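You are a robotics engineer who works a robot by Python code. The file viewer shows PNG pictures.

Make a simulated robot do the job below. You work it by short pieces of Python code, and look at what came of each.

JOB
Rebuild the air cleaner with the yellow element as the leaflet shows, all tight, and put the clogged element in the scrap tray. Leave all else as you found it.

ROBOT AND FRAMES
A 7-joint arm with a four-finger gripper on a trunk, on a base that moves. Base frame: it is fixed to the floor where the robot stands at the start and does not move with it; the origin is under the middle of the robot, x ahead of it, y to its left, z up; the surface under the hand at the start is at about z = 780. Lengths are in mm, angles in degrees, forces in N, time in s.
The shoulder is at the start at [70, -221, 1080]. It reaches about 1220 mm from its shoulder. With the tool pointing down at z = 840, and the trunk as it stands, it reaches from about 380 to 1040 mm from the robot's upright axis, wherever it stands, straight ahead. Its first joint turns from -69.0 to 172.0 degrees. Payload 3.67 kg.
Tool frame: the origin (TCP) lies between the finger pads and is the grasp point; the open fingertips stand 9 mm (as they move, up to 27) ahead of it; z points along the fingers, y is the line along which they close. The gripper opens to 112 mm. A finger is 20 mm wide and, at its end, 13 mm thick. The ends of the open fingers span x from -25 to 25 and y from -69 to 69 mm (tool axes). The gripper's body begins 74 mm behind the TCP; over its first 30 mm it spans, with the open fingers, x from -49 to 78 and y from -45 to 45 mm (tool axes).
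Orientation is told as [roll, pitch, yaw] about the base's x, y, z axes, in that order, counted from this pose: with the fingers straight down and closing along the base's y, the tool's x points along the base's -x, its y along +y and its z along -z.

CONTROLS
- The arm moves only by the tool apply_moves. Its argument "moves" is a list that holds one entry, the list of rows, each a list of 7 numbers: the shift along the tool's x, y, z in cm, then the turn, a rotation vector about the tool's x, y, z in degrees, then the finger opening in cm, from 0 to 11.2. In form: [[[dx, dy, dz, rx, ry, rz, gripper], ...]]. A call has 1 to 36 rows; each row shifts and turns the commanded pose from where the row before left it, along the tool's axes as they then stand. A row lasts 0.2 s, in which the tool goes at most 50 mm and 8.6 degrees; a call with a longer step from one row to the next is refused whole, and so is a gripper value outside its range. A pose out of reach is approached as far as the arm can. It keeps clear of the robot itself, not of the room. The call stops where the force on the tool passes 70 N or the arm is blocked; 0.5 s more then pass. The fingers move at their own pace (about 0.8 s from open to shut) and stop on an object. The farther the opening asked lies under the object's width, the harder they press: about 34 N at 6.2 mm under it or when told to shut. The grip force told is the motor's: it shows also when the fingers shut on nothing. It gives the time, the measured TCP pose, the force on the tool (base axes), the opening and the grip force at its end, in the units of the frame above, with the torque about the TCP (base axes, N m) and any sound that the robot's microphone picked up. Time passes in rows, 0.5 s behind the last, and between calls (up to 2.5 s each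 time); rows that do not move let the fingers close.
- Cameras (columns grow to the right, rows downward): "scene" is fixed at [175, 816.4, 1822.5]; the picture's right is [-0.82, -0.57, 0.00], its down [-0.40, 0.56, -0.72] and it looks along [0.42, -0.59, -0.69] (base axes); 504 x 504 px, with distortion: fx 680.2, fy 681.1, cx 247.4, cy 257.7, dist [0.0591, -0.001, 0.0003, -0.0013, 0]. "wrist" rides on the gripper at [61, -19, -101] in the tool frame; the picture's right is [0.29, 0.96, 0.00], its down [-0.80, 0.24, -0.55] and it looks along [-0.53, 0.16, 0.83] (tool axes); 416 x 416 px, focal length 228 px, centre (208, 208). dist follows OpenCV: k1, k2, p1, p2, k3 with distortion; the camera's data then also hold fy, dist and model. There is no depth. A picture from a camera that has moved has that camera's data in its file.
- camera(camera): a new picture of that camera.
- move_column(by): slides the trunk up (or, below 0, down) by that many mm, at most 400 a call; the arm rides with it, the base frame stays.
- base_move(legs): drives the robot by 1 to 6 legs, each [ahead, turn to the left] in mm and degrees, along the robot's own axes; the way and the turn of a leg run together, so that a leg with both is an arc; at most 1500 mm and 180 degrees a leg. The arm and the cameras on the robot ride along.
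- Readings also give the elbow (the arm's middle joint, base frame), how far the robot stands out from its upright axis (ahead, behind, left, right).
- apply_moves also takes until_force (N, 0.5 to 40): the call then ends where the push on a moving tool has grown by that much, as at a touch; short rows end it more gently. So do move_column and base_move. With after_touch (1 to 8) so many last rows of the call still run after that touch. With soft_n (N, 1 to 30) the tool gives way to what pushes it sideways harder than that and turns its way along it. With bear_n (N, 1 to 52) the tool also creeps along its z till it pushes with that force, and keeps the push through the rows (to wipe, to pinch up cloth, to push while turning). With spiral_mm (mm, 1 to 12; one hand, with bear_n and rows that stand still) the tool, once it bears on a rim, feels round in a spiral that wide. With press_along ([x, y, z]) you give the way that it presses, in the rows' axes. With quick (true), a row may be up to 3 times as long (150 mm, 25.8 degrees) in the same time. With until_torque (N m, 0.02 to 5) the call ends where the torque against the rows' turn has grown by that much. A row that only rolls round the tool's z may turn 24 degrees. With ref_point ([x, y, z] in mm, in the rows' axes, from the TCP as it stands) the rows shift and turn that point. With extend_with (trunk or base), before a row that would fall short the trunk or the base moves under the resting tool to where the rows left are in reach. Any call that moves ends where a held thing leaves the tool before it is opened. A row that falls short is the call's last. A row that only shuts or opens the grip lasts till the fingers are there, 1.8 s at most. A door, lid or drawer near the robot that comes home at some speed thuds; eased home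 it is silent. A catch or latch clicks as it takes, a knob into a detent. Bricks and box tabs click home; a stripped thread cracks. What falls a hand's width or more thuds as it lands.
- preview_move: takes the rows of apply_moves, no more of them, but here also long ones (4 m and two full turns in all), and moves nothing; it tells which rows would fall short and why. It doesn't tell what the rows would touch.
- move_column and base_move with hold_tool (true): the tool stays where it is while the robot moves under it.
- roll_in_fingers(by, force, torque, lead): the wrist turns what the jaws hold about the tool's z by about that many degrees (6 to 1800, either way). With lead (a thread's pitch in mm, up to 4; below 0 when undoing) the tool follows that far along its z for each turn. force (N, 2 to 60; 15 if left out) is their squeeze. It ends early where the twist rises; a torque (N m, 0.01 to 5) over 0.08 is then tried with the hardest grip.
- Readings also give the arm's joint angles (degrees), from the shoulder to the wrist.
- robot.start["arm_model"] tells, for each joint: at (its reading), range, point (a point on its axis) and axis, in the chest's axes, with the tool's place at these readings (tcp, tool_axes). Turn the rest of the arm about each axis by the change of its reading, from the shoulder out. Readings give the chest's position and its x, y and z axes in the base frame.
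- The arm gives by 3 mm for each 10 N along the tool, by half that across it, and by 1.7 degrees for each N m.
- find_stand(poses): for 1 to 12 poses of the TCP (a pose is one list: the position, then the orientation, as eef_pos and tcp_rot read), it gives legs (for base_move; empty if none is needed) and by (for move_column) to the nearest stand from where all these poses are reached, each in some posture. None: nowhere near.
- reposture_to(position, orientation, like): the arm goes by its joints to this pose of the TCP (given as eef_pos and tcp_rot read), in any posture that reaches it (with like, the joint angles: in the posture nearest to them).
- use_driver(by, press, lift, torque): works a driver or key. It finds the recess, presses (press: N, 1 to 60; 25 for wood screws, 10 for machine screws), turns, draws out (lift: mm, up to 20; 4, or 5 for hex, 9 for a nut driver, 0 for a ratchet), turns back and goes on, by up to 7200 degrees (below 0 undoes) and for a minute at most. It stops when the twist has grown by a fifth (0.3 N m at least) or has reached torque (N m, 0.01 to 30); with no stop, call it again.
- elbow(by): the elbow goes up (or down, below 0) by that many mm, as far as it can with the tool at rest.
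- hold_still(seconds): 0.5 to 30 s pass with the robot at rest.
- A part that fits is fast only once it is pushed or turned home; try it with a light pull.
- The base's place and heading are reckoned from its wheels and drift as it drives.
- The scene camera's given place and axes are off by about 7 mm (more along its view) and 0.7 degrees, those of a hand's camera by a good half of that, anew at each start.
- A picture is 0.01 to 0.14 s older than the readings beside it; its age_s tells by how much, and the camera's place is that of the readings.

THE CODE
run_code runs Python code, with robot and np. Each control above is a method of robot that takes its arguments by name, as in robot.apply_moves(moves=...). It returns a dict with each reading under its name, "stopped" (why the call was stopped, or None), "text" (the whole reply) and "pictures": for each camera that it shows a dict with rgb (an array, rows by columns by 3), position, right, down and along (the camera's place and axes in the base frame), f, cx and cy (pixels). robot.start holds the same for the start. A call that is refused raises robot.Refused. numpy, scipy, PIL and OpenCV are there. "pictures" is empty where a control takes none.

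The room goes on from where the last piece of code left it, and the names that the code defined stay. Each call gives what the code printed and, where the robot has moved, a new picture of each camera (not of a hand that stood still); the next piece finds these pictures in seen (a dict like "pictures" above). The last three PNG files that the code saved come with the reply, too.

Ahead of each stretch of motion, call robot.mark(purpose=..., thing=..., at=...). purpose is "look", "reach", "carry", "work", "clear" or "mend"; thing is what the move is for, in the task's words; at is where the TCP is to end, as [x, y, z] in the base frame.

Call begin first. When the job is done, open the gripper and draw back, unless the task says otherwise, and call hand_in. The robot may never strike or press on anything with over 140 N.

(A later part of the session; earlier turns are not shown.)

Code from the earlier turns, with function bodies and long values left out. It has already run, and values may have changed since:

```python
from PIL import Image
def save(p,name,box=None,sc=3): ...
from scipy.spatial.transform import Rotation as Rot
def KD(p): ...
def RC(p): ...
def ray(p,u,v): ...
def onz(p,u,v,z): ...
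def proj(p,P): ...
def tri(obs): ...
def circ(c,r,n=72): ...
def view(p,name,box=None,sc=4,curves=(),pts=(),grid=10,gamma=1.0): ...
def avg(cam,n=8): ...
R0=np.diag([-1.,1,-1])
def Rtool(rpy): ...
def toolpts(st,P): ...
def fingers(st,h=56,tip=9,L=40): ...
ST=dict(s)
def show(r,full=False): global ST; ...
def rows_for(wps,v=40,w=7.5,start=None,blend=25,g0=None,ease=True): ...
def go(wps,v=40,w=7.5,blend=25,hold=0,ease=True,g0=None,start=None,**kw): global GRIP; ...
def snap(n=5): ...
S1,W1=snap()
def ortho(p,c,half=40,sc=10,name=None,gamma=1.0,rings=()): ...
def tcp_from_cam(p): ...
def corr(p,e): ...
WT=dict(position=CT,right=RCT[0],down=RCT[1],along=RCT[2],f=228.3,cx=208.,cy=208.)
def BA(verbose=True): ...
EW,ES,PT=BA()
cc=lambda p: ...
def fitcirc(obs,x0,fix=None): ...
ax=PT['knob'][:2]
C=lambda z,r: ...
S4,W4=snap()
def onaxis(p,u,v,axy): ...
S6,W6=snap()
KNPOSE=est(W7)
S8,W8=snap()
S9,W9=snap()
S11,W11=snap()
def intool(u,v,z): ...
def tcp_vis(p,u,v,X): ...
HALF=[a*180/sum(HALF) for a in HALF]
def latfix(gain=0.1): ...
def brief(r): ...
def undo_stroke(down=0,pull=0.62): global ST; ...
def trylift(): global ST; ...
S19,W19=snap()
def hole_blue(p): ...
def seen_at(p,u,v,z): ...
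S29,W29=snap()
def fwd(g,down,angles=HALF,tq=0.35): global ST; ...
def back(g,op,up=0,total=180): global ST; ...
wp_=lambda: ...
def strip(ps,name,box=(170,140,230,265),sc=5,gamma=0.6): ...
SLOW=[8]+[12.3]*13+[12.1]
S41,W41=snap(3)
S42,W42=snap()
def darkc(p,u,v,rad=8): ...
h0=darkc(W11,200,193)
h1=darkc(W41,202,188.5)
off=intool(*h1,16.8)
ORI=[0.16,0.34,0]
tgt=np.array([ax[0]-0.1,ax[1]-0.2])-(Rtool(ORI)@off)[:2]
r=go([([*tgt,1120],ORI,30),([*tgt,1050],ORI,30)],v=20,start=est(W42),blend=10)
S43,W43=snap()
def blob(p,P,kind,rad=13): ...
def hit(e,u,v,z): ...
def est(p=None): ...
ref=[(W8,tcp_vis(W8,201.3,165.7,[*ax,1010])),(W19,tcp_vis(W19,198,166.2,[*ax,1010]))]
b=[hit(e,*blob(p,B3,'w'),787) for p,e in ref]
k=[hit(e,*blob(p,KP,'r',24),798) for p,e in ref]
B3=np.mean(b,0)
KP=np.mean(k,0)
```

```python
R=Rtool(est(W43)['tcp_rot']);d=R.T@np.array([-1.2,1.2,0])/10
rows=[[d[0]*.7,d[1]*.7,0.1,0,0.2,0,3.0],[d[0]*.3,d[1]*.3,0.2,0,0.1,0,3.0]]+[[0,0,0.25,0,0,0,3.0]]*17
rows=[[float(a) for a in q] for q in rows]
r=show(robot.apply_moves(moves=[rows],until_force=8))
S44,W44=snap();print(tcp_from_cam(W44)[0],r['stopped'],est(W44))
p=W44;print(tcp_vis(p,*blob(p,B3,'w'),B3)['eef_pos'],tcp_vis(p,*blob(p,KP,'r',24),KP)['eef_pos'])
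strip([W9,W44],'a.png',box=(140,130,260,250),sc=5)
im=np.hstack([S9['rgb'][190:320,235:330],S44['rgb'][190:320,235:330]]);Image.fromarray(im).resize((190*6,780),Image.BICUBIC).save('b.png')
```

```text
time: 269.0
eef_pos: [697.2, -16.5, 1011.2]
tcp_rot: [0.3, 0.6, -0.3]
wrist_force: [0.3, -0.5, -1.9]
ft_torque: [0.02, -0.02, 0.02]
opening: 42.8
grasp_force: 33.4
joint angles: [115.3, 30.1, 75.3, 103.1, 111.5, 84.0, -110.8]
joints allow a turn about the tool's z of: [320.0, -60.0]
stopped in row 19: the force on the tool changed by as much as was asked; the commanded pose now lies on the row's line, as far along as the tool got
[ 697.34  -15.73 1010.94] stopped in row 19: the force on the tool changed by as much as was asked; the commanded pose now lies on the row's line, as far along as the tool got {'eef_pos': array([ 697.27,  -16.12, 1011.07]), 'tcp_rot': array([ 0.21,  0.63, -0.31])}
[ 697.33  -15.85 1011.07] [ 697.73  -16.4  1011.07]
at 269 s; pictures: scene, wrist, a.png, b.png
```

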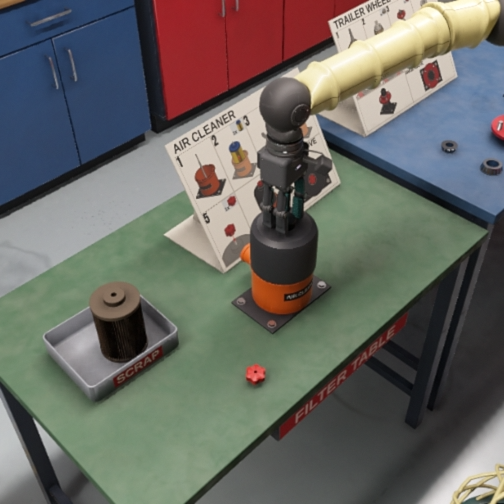

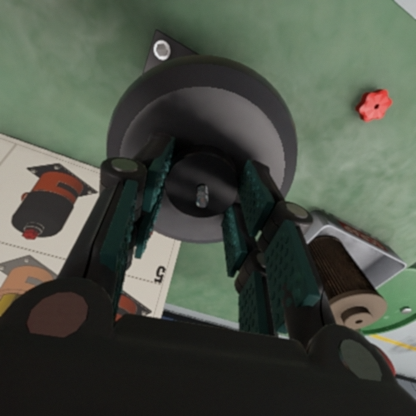

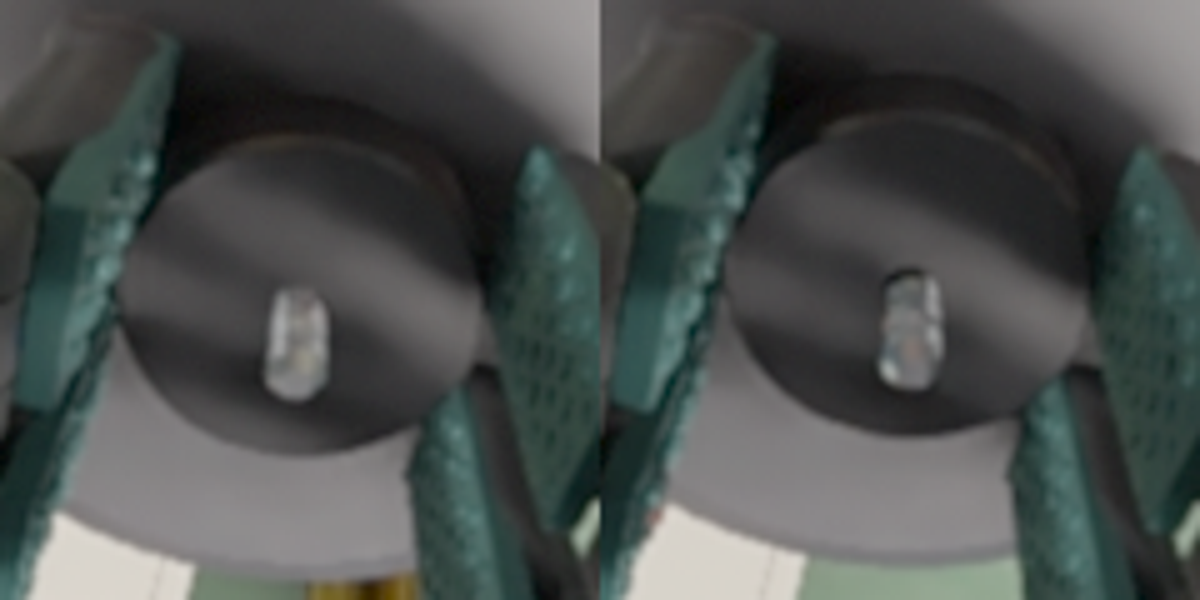

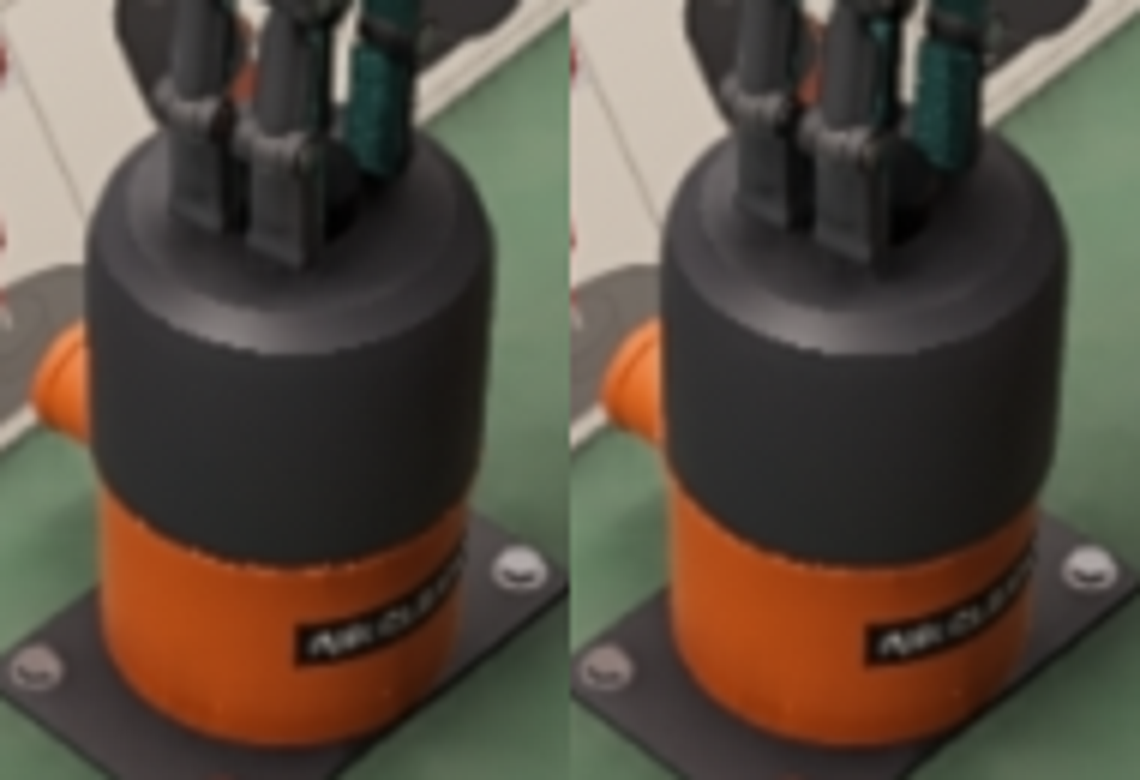

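```python
robot.mark(purpose='clear',thing='cover of the air cleaner',at=[697,-16,1060])
r=show(robot.apply_moves(moves=[[[0,0,0,0,0,0,5.6]]]));GRIP=56
KN=KNPOSE['eef_pos'][:2]
robot.mark(purpose='reach',thing='red knob of the air cleaner',at=[620.3,190.2,812.7])
e=est()
r=go([([697,-16,1060],[0,0,0],56),([*(KN+[20,-55]),1060],[0,0,0],54),([*KN,995],[0,0,0],52),([*KN,850],[0,0,0],52)],v=42,start=e,blend=18)
S45,W45=snap(3);print(tcp_from_cam(W45)[0],r['stopped'],est(W45))
view(cc(W45),'a.png',(140,100,270,230),7,gamma=0.6,pts=[[*KN,804]])
im=np.hstack([S8['rgb'][190:320,235:330],S45['rgb'][190:320,235:330]]);Image.fromarray(im).resize((190*6,780),Image.BICUBIC).save('b.png')
```

```text
time: 269.5
eef_pos: [696.9, -16.0, 1011.1]
tcp_rot: [0.3, 0.6, -0.3]
wrist_force: [-1.4, 0.3, 0.2]
mean force: [0.22, 0.1, -0.94]
ft_torque: [-0.04, 0.0, 0.02]
opening: 55.8
grasp_force: 0.1
joint angles: [115.2, 30.1, 75.3, 103.1, 111.5, 84.0, -110.7]
joints allow a turn about the tool's z of: [320.0, -60.0]
time: 272.7
eef_pos: [620.3, 189.9, 847.8]
tcp_rot: [-0.1, 0.0, 0.2]
wrist_force: [-0.3, 0.2, -0.5]
ft_torque: [0.02, -0.03, 0.0]
opening: 53.3
grasp_force: 0.1
joint angles: [107.4, 8.3, 70.3, 101.8, 104.2, 70.4, -92.2]
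joints allow a turn about the tool's z of: [290.0, -80.0]
[620.52 190.91 847.45] None {'eef_pos': array([620.41, 190.41, 847.62]), 'tcp_rot': array([-0.17, -0.05,  0.21])}
at 273 s; pictures: scene, wrist, a.png, b.png
```

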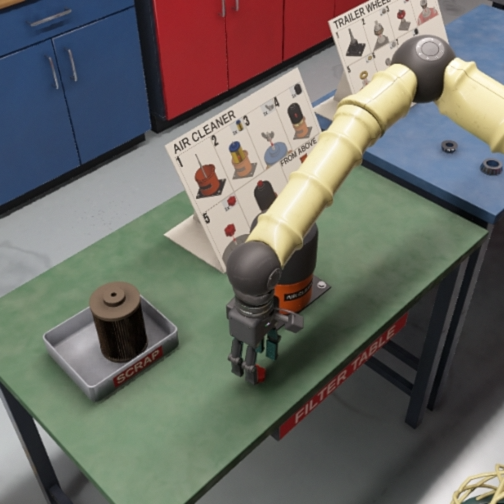

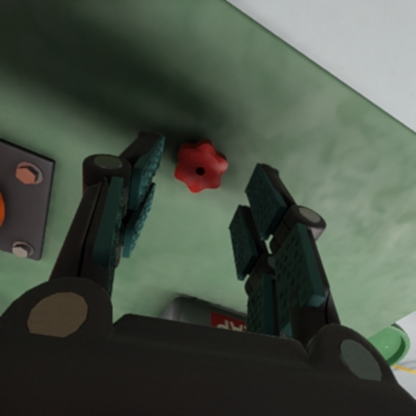

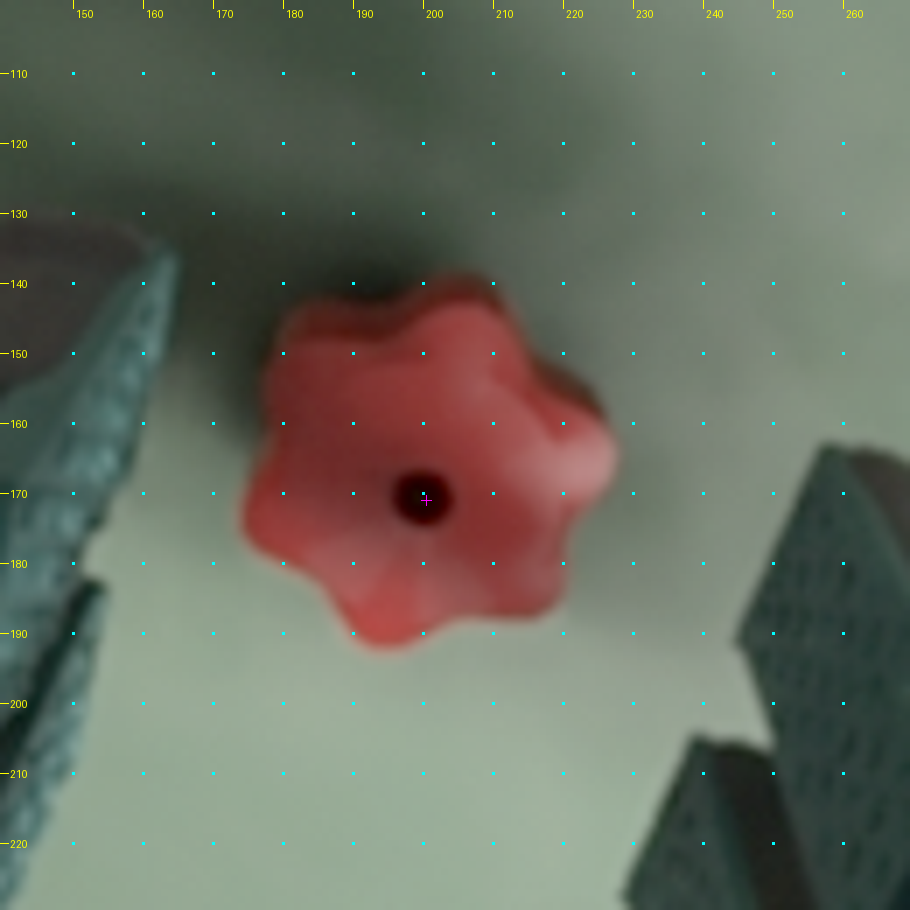

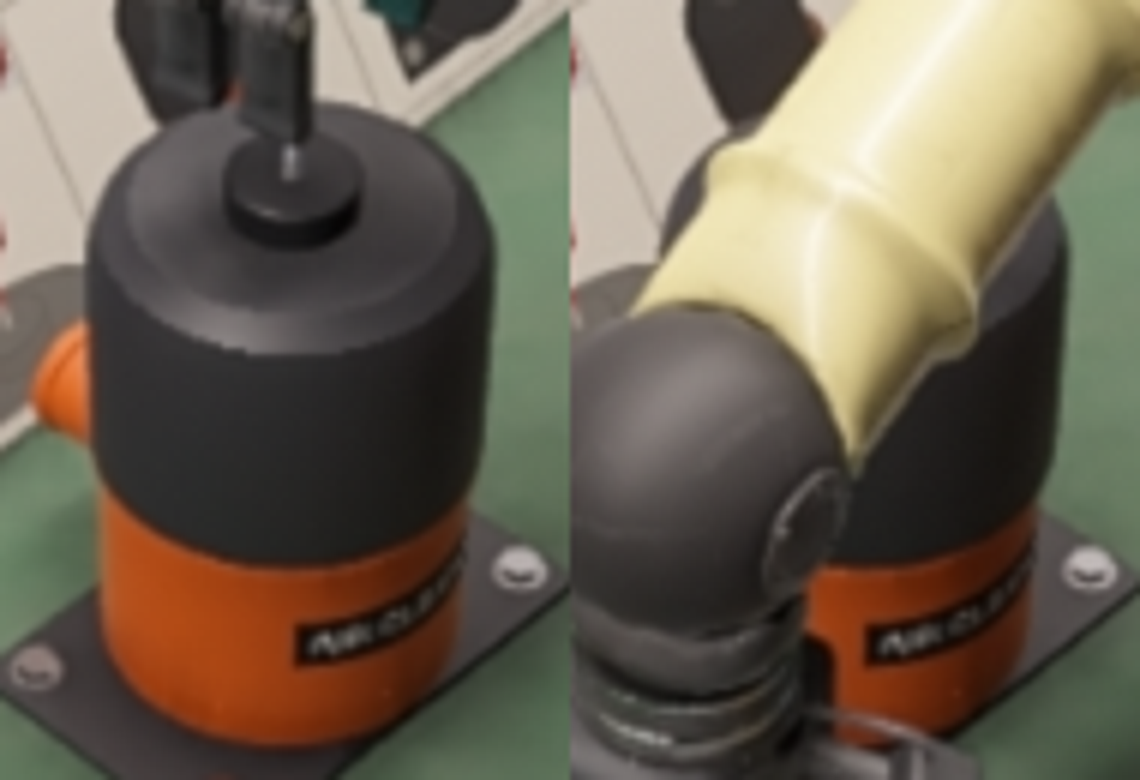

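```python
X=seen_at(W45,200,170.7,804);print(X)
r=go([([X[0],X[1],812.3],[0,0,0],48)],v=16,start=est(W45))
r=show(robot.apply_moves(moves=[[[0,0,0,0,0,0,2.5],[0,0,0,0,0,0,2.5]]]));GRIP=25
S46,W46=snap(3);e=est(W46);print(e);KGRIP=e
if 32.5<r['opening']<36 and np.linalg.norm(r['wrist_force'])<10:
    robot.mark(purpose='carry',thing='red knob of the air cleaner',at=[696,-15.2,1028])
    r=go([([X[0],X[1],1000],[0,0,0],25),([X[0]+20,X[1]-55,1066],[0,0,0],25),([*ax,1066],[0,0,0],25),([*ax,1054],[0,0,0],25)],v=40,start=e,blend=25)
S47,W47=snap();print(tcp_from_cam(W47)[0],r['stopped'],est(W47))
p=W47;print(tcp_vis(p,*blob(p,B3,'w'),B3)['eef_pos'])
h=darkc(W47,200,197.5);print(h,darkc(W6,200,197.5),darkc(W46,200,197.5),intool(*h,KGRIP['eef_pos'][2]-804))
view(cc(W47),'a.png',(110,30,300,240),5,gamma=0.6,pts=[[*ax,1010],B3],curves=[C(982.4,52),C(993,21)])
```

```text
[620.01 189.35 804.  ]
time: 274.0
eef_pos: [619.9, 189.2, 812.5]
tcp_rot: [0.2, -0.3, 0.2]
wrist_force: [-0.4, -0.5, 0.2]
ft_torque: [-0.04, 0.0, -0.02]
opening: 47.4
grasp_force: 0.0
joint angles: [105.5, 7.9, 68.4, 102.1, 101.5, 68.1, -91.1]
joints allow a turn about the tool's z of: [290.0, -80.0]
time: 275.0
eef_pos: [620.0, 189.0, 812.4]
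tcp_rot: [0.2, -0.3, 0.2]
wrist_force: [0.1, -0.1, -0.1]
mean force: [-0.06, 0.11, 0.0]
ft_torque: [0.02, 0.0, 0.03]
opening: 33.6
grasp_force: 27.5
joint angles: [105.5, 7.9, 68.3, 102.1, 101.5, 68.1, -91.1]
joints allow a turn about the tool's z of: [290.0, -80.0]
{'eef_pos': array([619.66, 189.64, 812.18]), 'tcp_rot': array([ 0.17, -0.34,  0.2 ])}
time: 278.1
eef_pos: [698.6, -17.7, 1055.0]
tcp_rot: [-0.1, 0.2, -0.3]
wrist_force: [0.0, 0.2, -1.4]
ft_torque: [0.02, 0.0, -0.01]
opening: 33.6
grasp_force: 27.0
joint angles: [117.6, 29.9, 77.0, 101.4, 113.7, 87.1, -111.6]
joints allow a turn about the tool's z of: [320.0, -60.0]
[ 696.86  -18.05 1055.93] None {'eef_pos': array([ 697.73,  -17.88, 1055.47]), 'tcp_rot': array([-0.14,  0.2 , -0.31])}
[ 698.05  -17.69 1055.47]
(np.float64(199.5592209437348), np.float64(198.63005383722157)) (np.float64(199.6426172020285), np.float64(197.11388123055488)) (np.float64(199.53095623987033), np.float64(199.18670988654782)) [-0.07 -0.1   8.18]
at 278 s; pictures: scene, wrist, a.png
```

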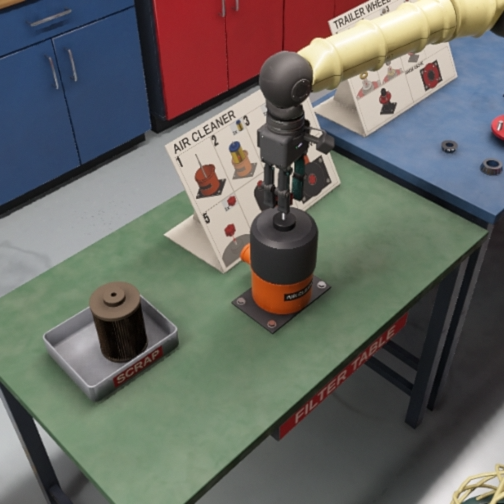

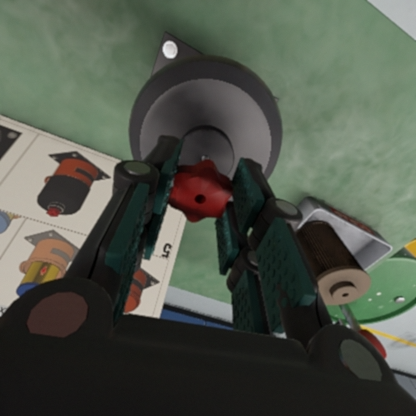

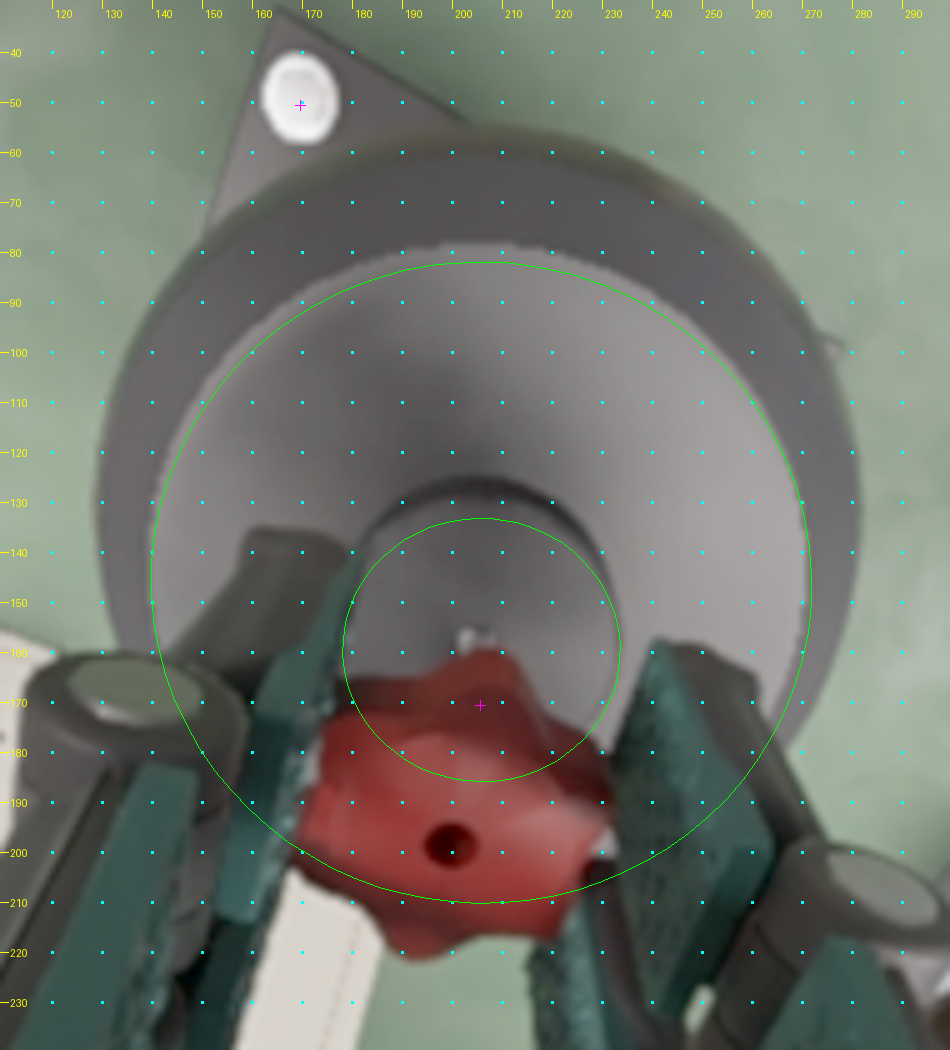

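```python
R=Rtool(est(W47)['tcp_rot']);d=R.T@np.array([-1.9,2.1,-9.5])/10
w=np.degrees(Rot.from_matrix(R.T@Rtool([0.05,-0.1,0])).as_rotvec())
rows=[[*(d*k),*(w*k),2.5] for k in(.3,.4,.3)]
r=show(robot.apply_moves(moves=[[[float(a) for a in q] for q in rows]]))
S48,W48=snap();p=W48;e=est(p);v=tcp_vis(p,*blob(p,B3,'w'),B3)['eef_pos'];print(e,v)
cur=0.35*e['eef_pos']+0.65*v;R=Rtool(e['tcp_rot'])
tip=cur+R@(np.array([0,0,8.2])+Rtool(KGRIP['tcp_rot']).T@[0,0,-23]);print(tip)
d=R.T@np.r_[(np.array([696.1,-15.2])-tip[:2])*0.8,0]/10;print(d*10)
rows=[[d[0],d[1],0.1,0,0,0,2.5]]+[[0,0,0.2,0,0,0,2.5]]*12
r=show(robot.apply_moves(moves=[[[float(a) for a in q] for q in rows]],until_force=6))
S49,W49=snap();print(r['stopped'],est(W49))
view(cc(W49),'a.png',(110,30,300,260),4.5,gamma=0.6,pts=[[*ax,1010],B3],curves=[C(982.4,52),C(993,21)])
view(cc(S49),'b.png',(240,160,330,250),10,gamma=0.6)
```

```text
time: 279.1
eef_pos: [696.2, -15.5, 1046.0]
tcp_rot: [0.1, -0.2, 0.1]
wrist_force: [-0.2, 0.0, 1.2]
ft_torque: [-0.02, -0.01, 0.03]
opening: 33.6
grasp_force: 27.0
joint angles: [117.1, 29.9, 76.8, 102.2, 112.9, 86.1, -111.4]
joints allow a turn about the tool's z of: [320.0, -60.0]
{'eef_pos': array([ 695.62,  -15.02, 1045.7 ]), 'tcp_rot': array([ 0.1 , -0.18,  0.14])} [ 696.36  -14.39 1045.7 ]
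[ 696.06  -14.63 1014.5 ]
[-0.03 -0.46 -0.  ]
time: 281.8
eef_pos: [695.6, -15.9, 1028.5]
tcp_rot: [0.1, -0.2, 0.1]
wrist_force: [1.2, -1.2, 1.5]
ft_torque: [-0.02, -0.02, 0.03]
opening: 34.1
grasp_force: 26.6
joint angles: [116.3, 30.2, 76.1, 103.2, 111.8, 84.9, -110.9]
joints allow a turn about the tool's z of: [320.0, -60.0]
stopped in row 11: the force on the tool changed by as much as was asked; the commanded pose now lies on the row's line, as far along as the tool got
stopped in row 11: the force on the tool changed by as much as was asked; the commanded pose now lies on the row's line, as far along as the tool got {'eef_pos': array([ 695.18,  -15.72, 1029.07]), 'tcp_rot': array([ 0.09, -0.25,  0.14])}
at 282 s; pictures: scene, wrist, a.png, b.png
```

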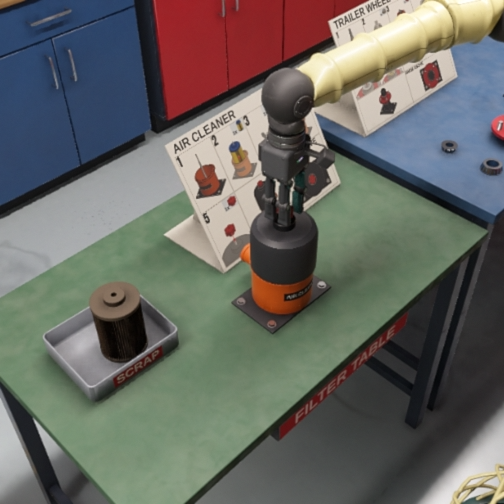

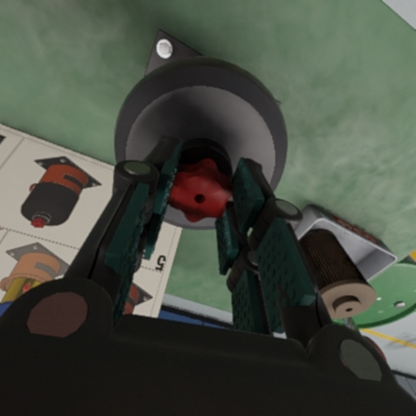

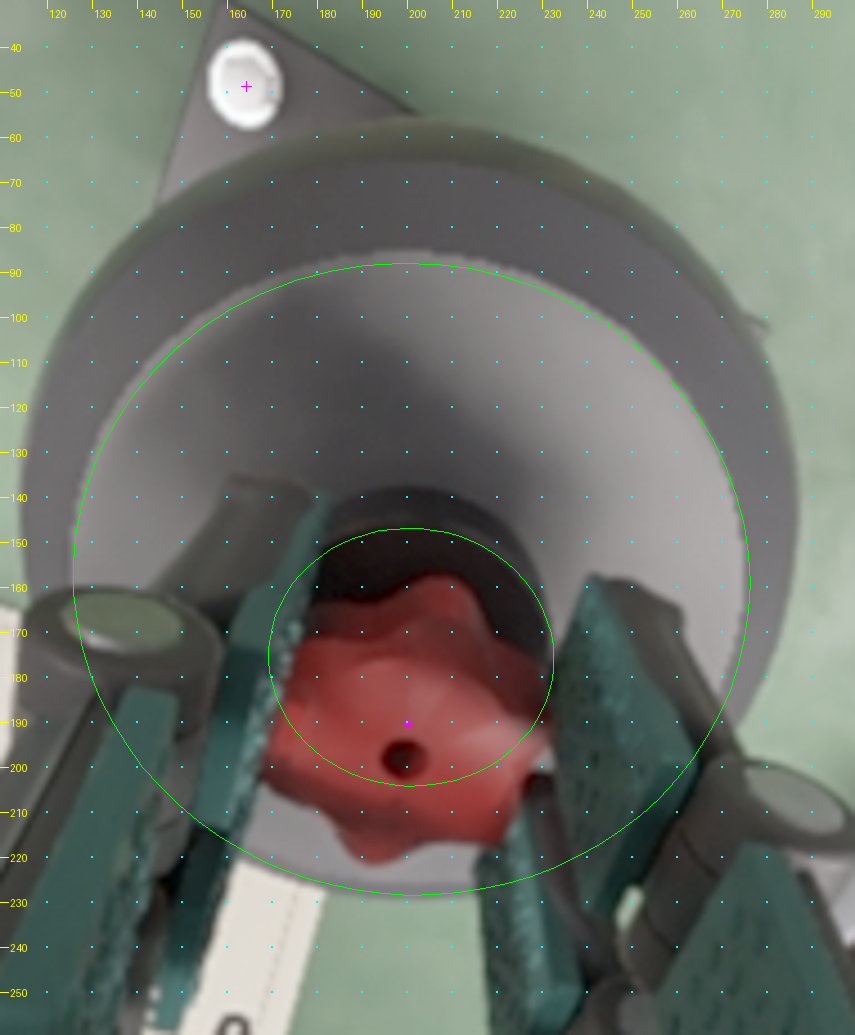

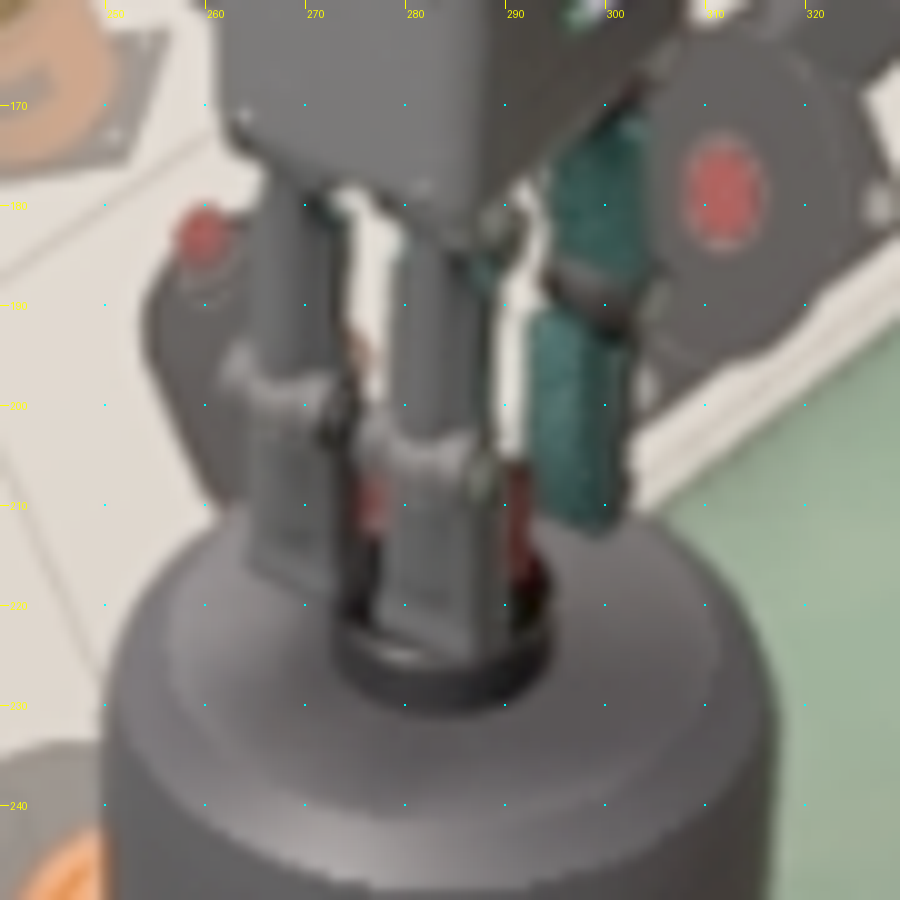

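```python
robot.mark(purpose='work',thing='red knob of the air cleaner',at=[696,-15.2,1024])
PICS=[];NT=0
for i in range(6):
    r=fwd(2.5,1.1 if i==0 else 0.9,HALF,0.3);NT+=1
    if r['stopped']: break
    r=back(2.5,4.9,0.5);PICS.append(wp_())
    if r['stopped'] or abs(r['opening']-34)>1.5: break
S50,W50=snap();print(NT,r['stopped'],est(W50),[np.round(darkc(p,200,198),1) for p in PICS])
view(cc(W50),'a.png',(110,30,300,260),4.5,gamma=0.6,pts=[[*ax,1015.5],B3],curves=[C(982.4,52),C(993,21)])
```

```text
283.9 [696.1, -15.7, 1028.0] [0.1, 0.2, -180.0] [0.9, -2.1, 0.3] None [-0.04, -0.03, 0.06] 34.1 None []
  back 287.1 [696.2, -15.3, 1027.6] [0.0, -0.3, 0.0] [0.9, -1.8, 0.1] None [-0.02, -0.04, 0.03] 33.8 None []
289.3 [695.5, -15.6, 1025.7] [-0.1, 0.0, 179.9] [4.5, 0.9, -0.3] None [-0.13, 0.12, -0.02] 33.8 None []
  back 293.1 [694.8, -15.9, 1027.6] [-0.1, -0.2, 0.3] [1.2, -0.9, 1.1] None [-0.04, 0.02, 0.01] 34.1 None []
295.4 [696.8, -15.1, 1027.1] [0.0, -0.1, 179.8] [-1.8, -2.5, 2.3] None [-0.09, 0.03, 0.01] 34.1 None []
  back 298.6 [696.6, -15.1, 1027.1] [0.0, -0.3, 0.2] [0.9, -1.8, 0.1] None [-0.01, 0.0, 0.04] 34.1 None []
300.8 [696.4, -15.1, 1026.6] [-0.1, 0.0, -179.9] [2.5, -3.1, 2.0] None [0.0, -0.04, 0.05] 34.1 None []
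  back 304.3 [696.5, -15.1, 1027.0] [0.1, -0.1, 0.2] [-0.7, -2.8, 0.7] None [-0.07, 0.05, 0.0] 34.1 None []
306.6 [696.0, -16.1, 1025.4] [0.1, 0.0, -179.9] [0.5, 0.1, 1.8] None [0.04, -0.03, 0.03] 34.1 None []
  back 309.7 [695.6, -16.2, 1025.0] [0.1, -0.2, 0.3] [-0.3, 0.3, 0.9] None [0.01, -0.02, 0.04] 33.7 None []
311.9 [696.1, -15.2, 1025.5] [0.1, 0.1, -179.8] [4.2, 0.8, 3.0] None [-0.04, -0.03, 0.04] 33.7 None []
  back 315.5 [695.9, -15.2, 1026.2] [0.4, -0.2, 0.3] [-0.1, -1.0, -0.3] None [0.02, 0.0, 0.05] 34.1 None []
6 None {'eef_pos': array([ 695.72,  -15.36, 1026.6 ]), 'tcp_rot': array([ 0.38, -0.23,  0.31])} [array([198.8, 200.2]), array([199. , 198.5]), array([199.3, 197.8]), array([199.1, 197.7]), array([199.1, 199.3]), array([199.2, 198.5])]
at 316 s; pictures: scene, wrist, a.png
```

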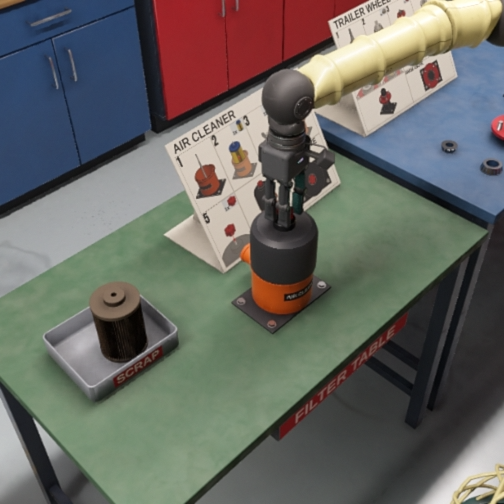

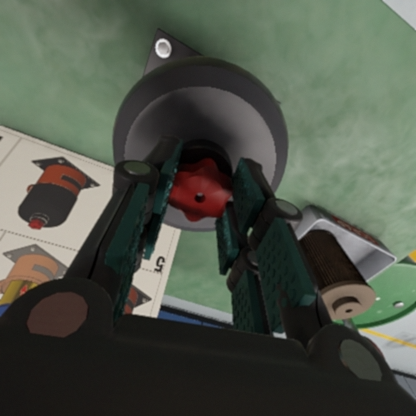

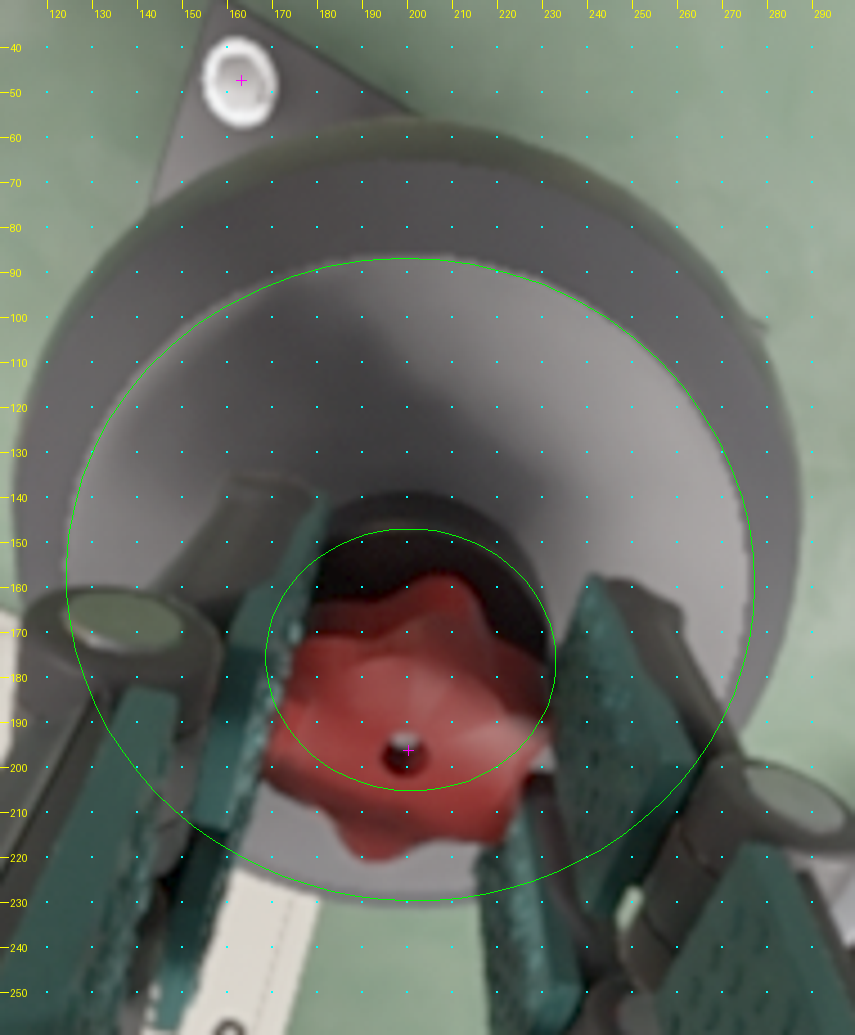

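```python
for i in range(4):
    r=fwd(2.5,0.7,SLOW,0.25);NT+=1
    if r['stopped']: break
    r=back(2.5,4.9,0.2)
    if r['stopped'] or abs(r['opening']-34)>1.5: break
S51,W51=snap();print(NT,r['stopped'],est(W51));print(r['text'])
strip([W4,W50,W51],'a.png',box=(155,135,255,235),sc=4)
```

```text
318.9 [696.2, -15.0, 1025.7] [0.2, 0.2, -179.7] [1.6, -1.4, 4.9] None [-0.01, 0.0, 0.02] 34.1 None []
  back 322.4 [694.6, -16.0, 1025.4] [0.4, 0.0, 0.5] [-0.5, 0.1, 0.1] None [0.03, 0.0, 0.03] 34.1 None []
326.0 [696.6, -14.9, 1025.0] [0.1, 0.2, -179.6] [1.6, -1.3, 0.9] None [-0.19, -0.13, 0.01] 34.1 None []
  back 329.2 [696.4, -15.6, 1023.1] [-0.2, -0.1, 0.6] [0.8, -0.2, 0.2] None [-0.04, -0.02, 0.03] 34.1 None []
330.3 [696.3, -15.9, 1023.1] [0.1, -0.2, -19.3] [-0.1, 2.4, 0.2] None [-0.37, -0.15, -0.19] 34.1 stopped in row 3: the torque grew by the amount asked; the commanded pose is now the measured one []
9 stopped in row 3: the torque grew by the amount asked; the commanded pose is now the measured one {'eef_pos': array([ 695.95,  -15.71, 1023.94]), 'tcp_rot': array([  0.05,  -0.18, -19.28])}
time: 330.3
eef_pos: [696.3, -15.9, 1023.1]
tcp_rot: [0.1, -0.2, -19.3]
wrist_force: [-0.1, 2.4, 0.2]
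ft_torque: [-0.37, -0.15, -0.19]
opening: 34.1
grasp_force: 27.5
joint angles: [116.6, 30.0, 75.2, 103.0, 112.1, 84.3, -91.8]
elbow: [493.4, -451.1, 1281.8]
joints allow a turn about the tool's z of: [300.0, -80.0]
trunk travel left (down, up): [-526.0, 314.0]
robot x, y, heading: [0.8, -0.2, 0.1]
stands out: [751.0, 280.0, 300.0, 535.0]
chest position: [-0.4, -1.1, 1077.5]
chest axes: [[1.0, 0.0, -0.0001], [0.0, 1.0, 0.0003], [0.0001, -0.0003, 1.0]]
stopped in row 3: the torque grew by the amount asked; the commanded pose is now the measured one
at 330 s; pictures: scene, wrist, a.png
```

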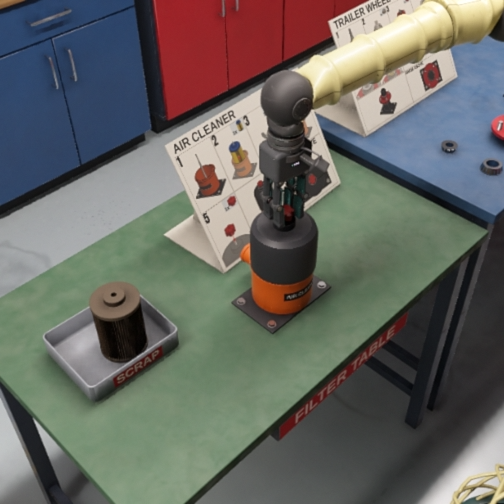

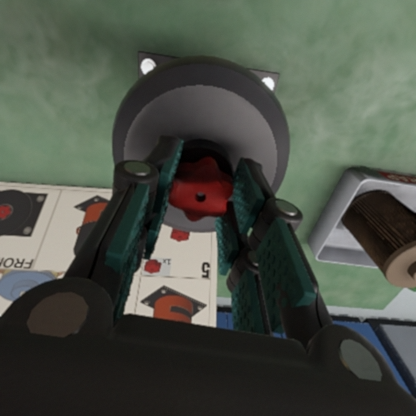

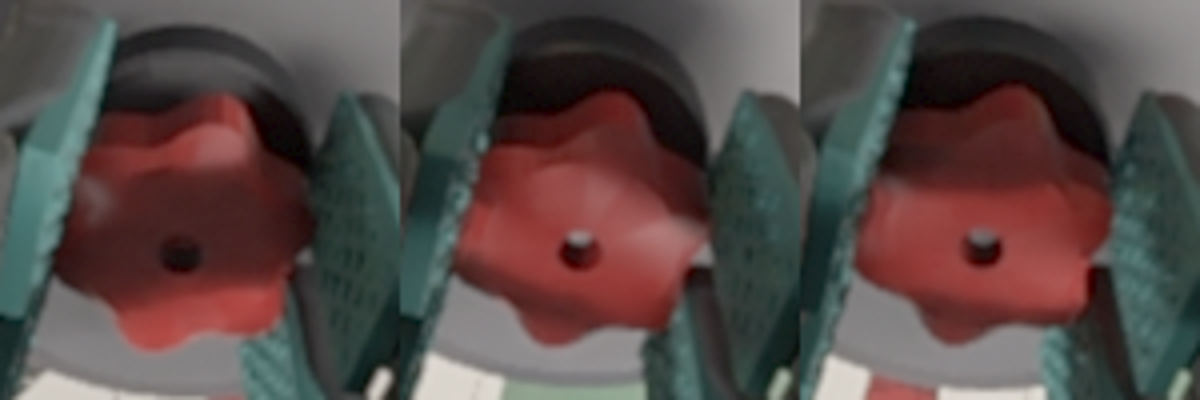

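```python
r=fwd(2.5,0.0,[2.5]*30,0.92)
S52,W52=snap();print(r['text'])
strip([W50,W51,W52],'a.png',box=(155,135,255,235),sc=4)
```

```text
336.0 [696.0, -16.1, 1022.9] [-0.2, -0.3, -47.9] [0.4, -1.6, 0.2] None [0.07, -0.48, -0.08] 34.1 stopped in row 13: the torque grew by the amount asked; the commanded pose is now the measured one []
time: 336.0
eef_pos: [696.0, -16.1, 1022.9]
tcp_rot: [-0.2, -0.3, -47.9]
wrist_force: [0.4, -1.6, 0.2]
ft_torque: [0.07, -0.48, -0.08]
opening: 34.1
grasp_force: 27.6
joint angles: [119.4, 29.1, 71.6, 103.0, 114.2, 82.1, -64.1]
elbow: [483.1, -443.6, 1299.6]
joints allow a turn about the tool's z of: [270.0, -110.0]
trunk travel left (down, up): [-526.0, 314.0]
robot x, y, heading: [0.8, -0.2, 0.1]
stands out: [752.0, 280.0, 300.0, 530.0]
chest position: [-0.2, -1.2, 1077.5]
chest axes: [[1.0, 0.0001, -0.0002], [-0.0001, 1.0, 0.0005], [0.0002, -0.0005, 1.0]]
stopped in row 13: the torque grew by the amount asked; the commanded pose is now the measured one
at 336 s; pictures: scene, wrist, a.png
```

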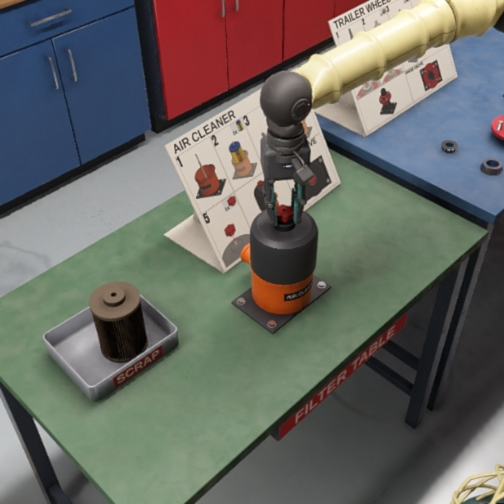

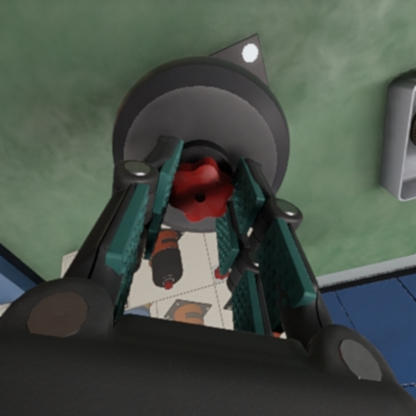

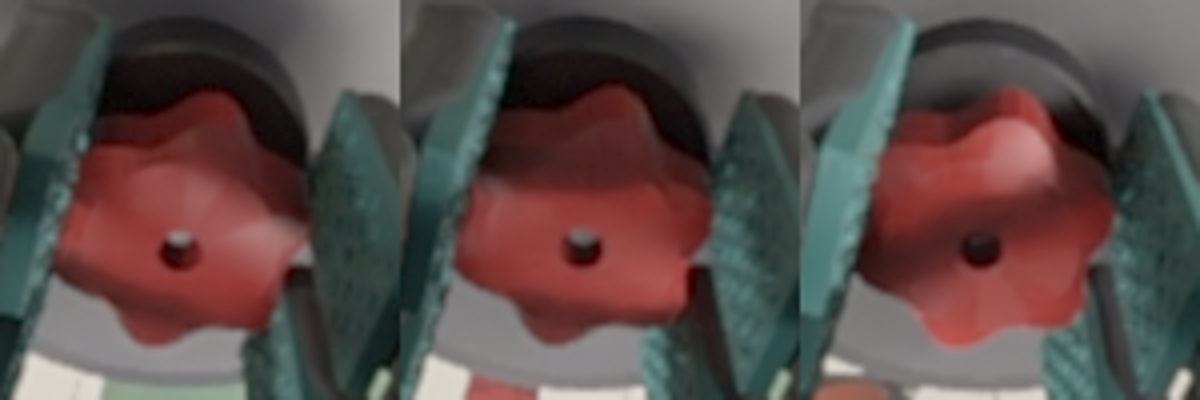

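```python
r=show(robot.apply_moves(moves=[[[0,0,0,0,0,0.9,2.5],[0,0,0,0,0,0.9,2.5]]]),True)
```

```text
time: 336.7
eef_pos: [696.0, -16.1, 1022.8]
tcp_rot: [-0.3, -0.4, -48.0]
wrist_force: [3.1, -1.3, 0.1]
ft_torque: [-0.08, -0.14, 0.78]
opening: 34.1
grasp_force: 27.4
joint angles: [119.5, 29.0, 71.5, 103.0, 114.1, 82.2, -64.0]
elbow: [483.1, -443.6, 1299.6]
joints allow a turn about the tool's z of: [270.0, -110.0]
trunk travel left (down, up): [-526.0, 314.0]
robot x, y, heading: [0.8, -0.2, 0.1]
stands out: [752.0, 280.0, 300.0, 530.0]
chest position: [-0.1, -1.3, 1077.5]
chest axes: [[1.0, 0.0, -0.0004], [0.0, 1.0, 0.0005], [0.0004, -0.0005, 1.0]]
at 337 s; pictures: scene, wrist
```

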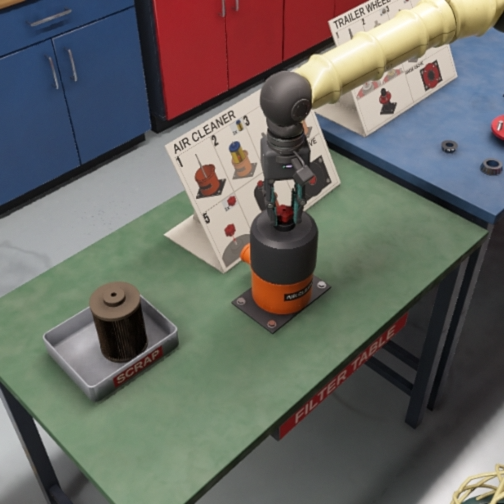

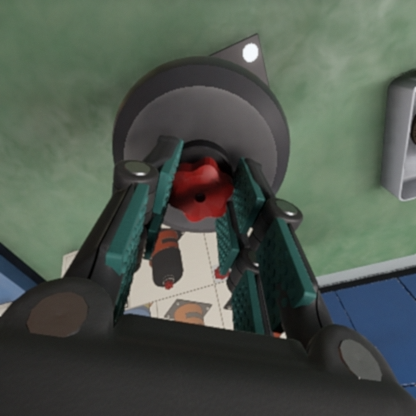

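```python
robot.mark(purpose='clear',thing='red knob of the air cleaner',at=[650,-15,1180])
r=show(robot.apply_moves(moves=[[[0,0,0,0,0,0,6.0]]]));GRIP=60
e=est()
r=go([([*ax,1090],None,90),([650,-15,1180],None,112)],v=36,start=e,blend=30)
S53,W53=snap()
view(cc(S53),'a.png',(20,60,420,420),3,grid=0)
im=np.hstack([S1['rgb'][190:340,225:335],S53['rgb'][190:340,225:335]]);Image.fromarray(im).resize((220*6,900),Image.BICUBIC).save('b.png')
d=np.abs(S53['rgb'].astype(int)-S1['rgb']).max(2);Image.fromarray(np.clip(d*4,0,255).astype(np.uint8)).resize((1008,1008)).save('c.png')
```

```text
time: 337.4
eef_pos: [696.2, -15.8, 1023.0]
tcp_rot: [-0.3, -0.4, -49.6]
wrist_force: [0.3, 0.0, -0.1]
mean force: [-0.02, -0.76, 0.09]
ft_torque: [-0.04, 0.0, 0.0]
opening: 60.1
grasp_force: 0.1
joint angles: [119.6, 29.0, 71.4, 103.0, 114.2, 82.0, -62.5]
joints allow a turn about the tool's z of: [270.0, -110.0]
time: 339.2
eef_pos: [650.6, -14.1, 1181.1]
tcp_rot: [0.1, -0.3, -49.5]
wrist_force: [-0.1, 0.2, -0.7]
ft_torque: [-0.01, -0.05, -0.02]
opening: 109.4
grasp_force: 0.0
joint angles: [129.0, 29.5, 77.3, 100.7, 124.0, 91.6, -62.7]
joints allow a turn about the tool's z of: [260.0, -120.0]
at 339 s; pictures: scene, wrist, a.png, b.png, c.png
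```

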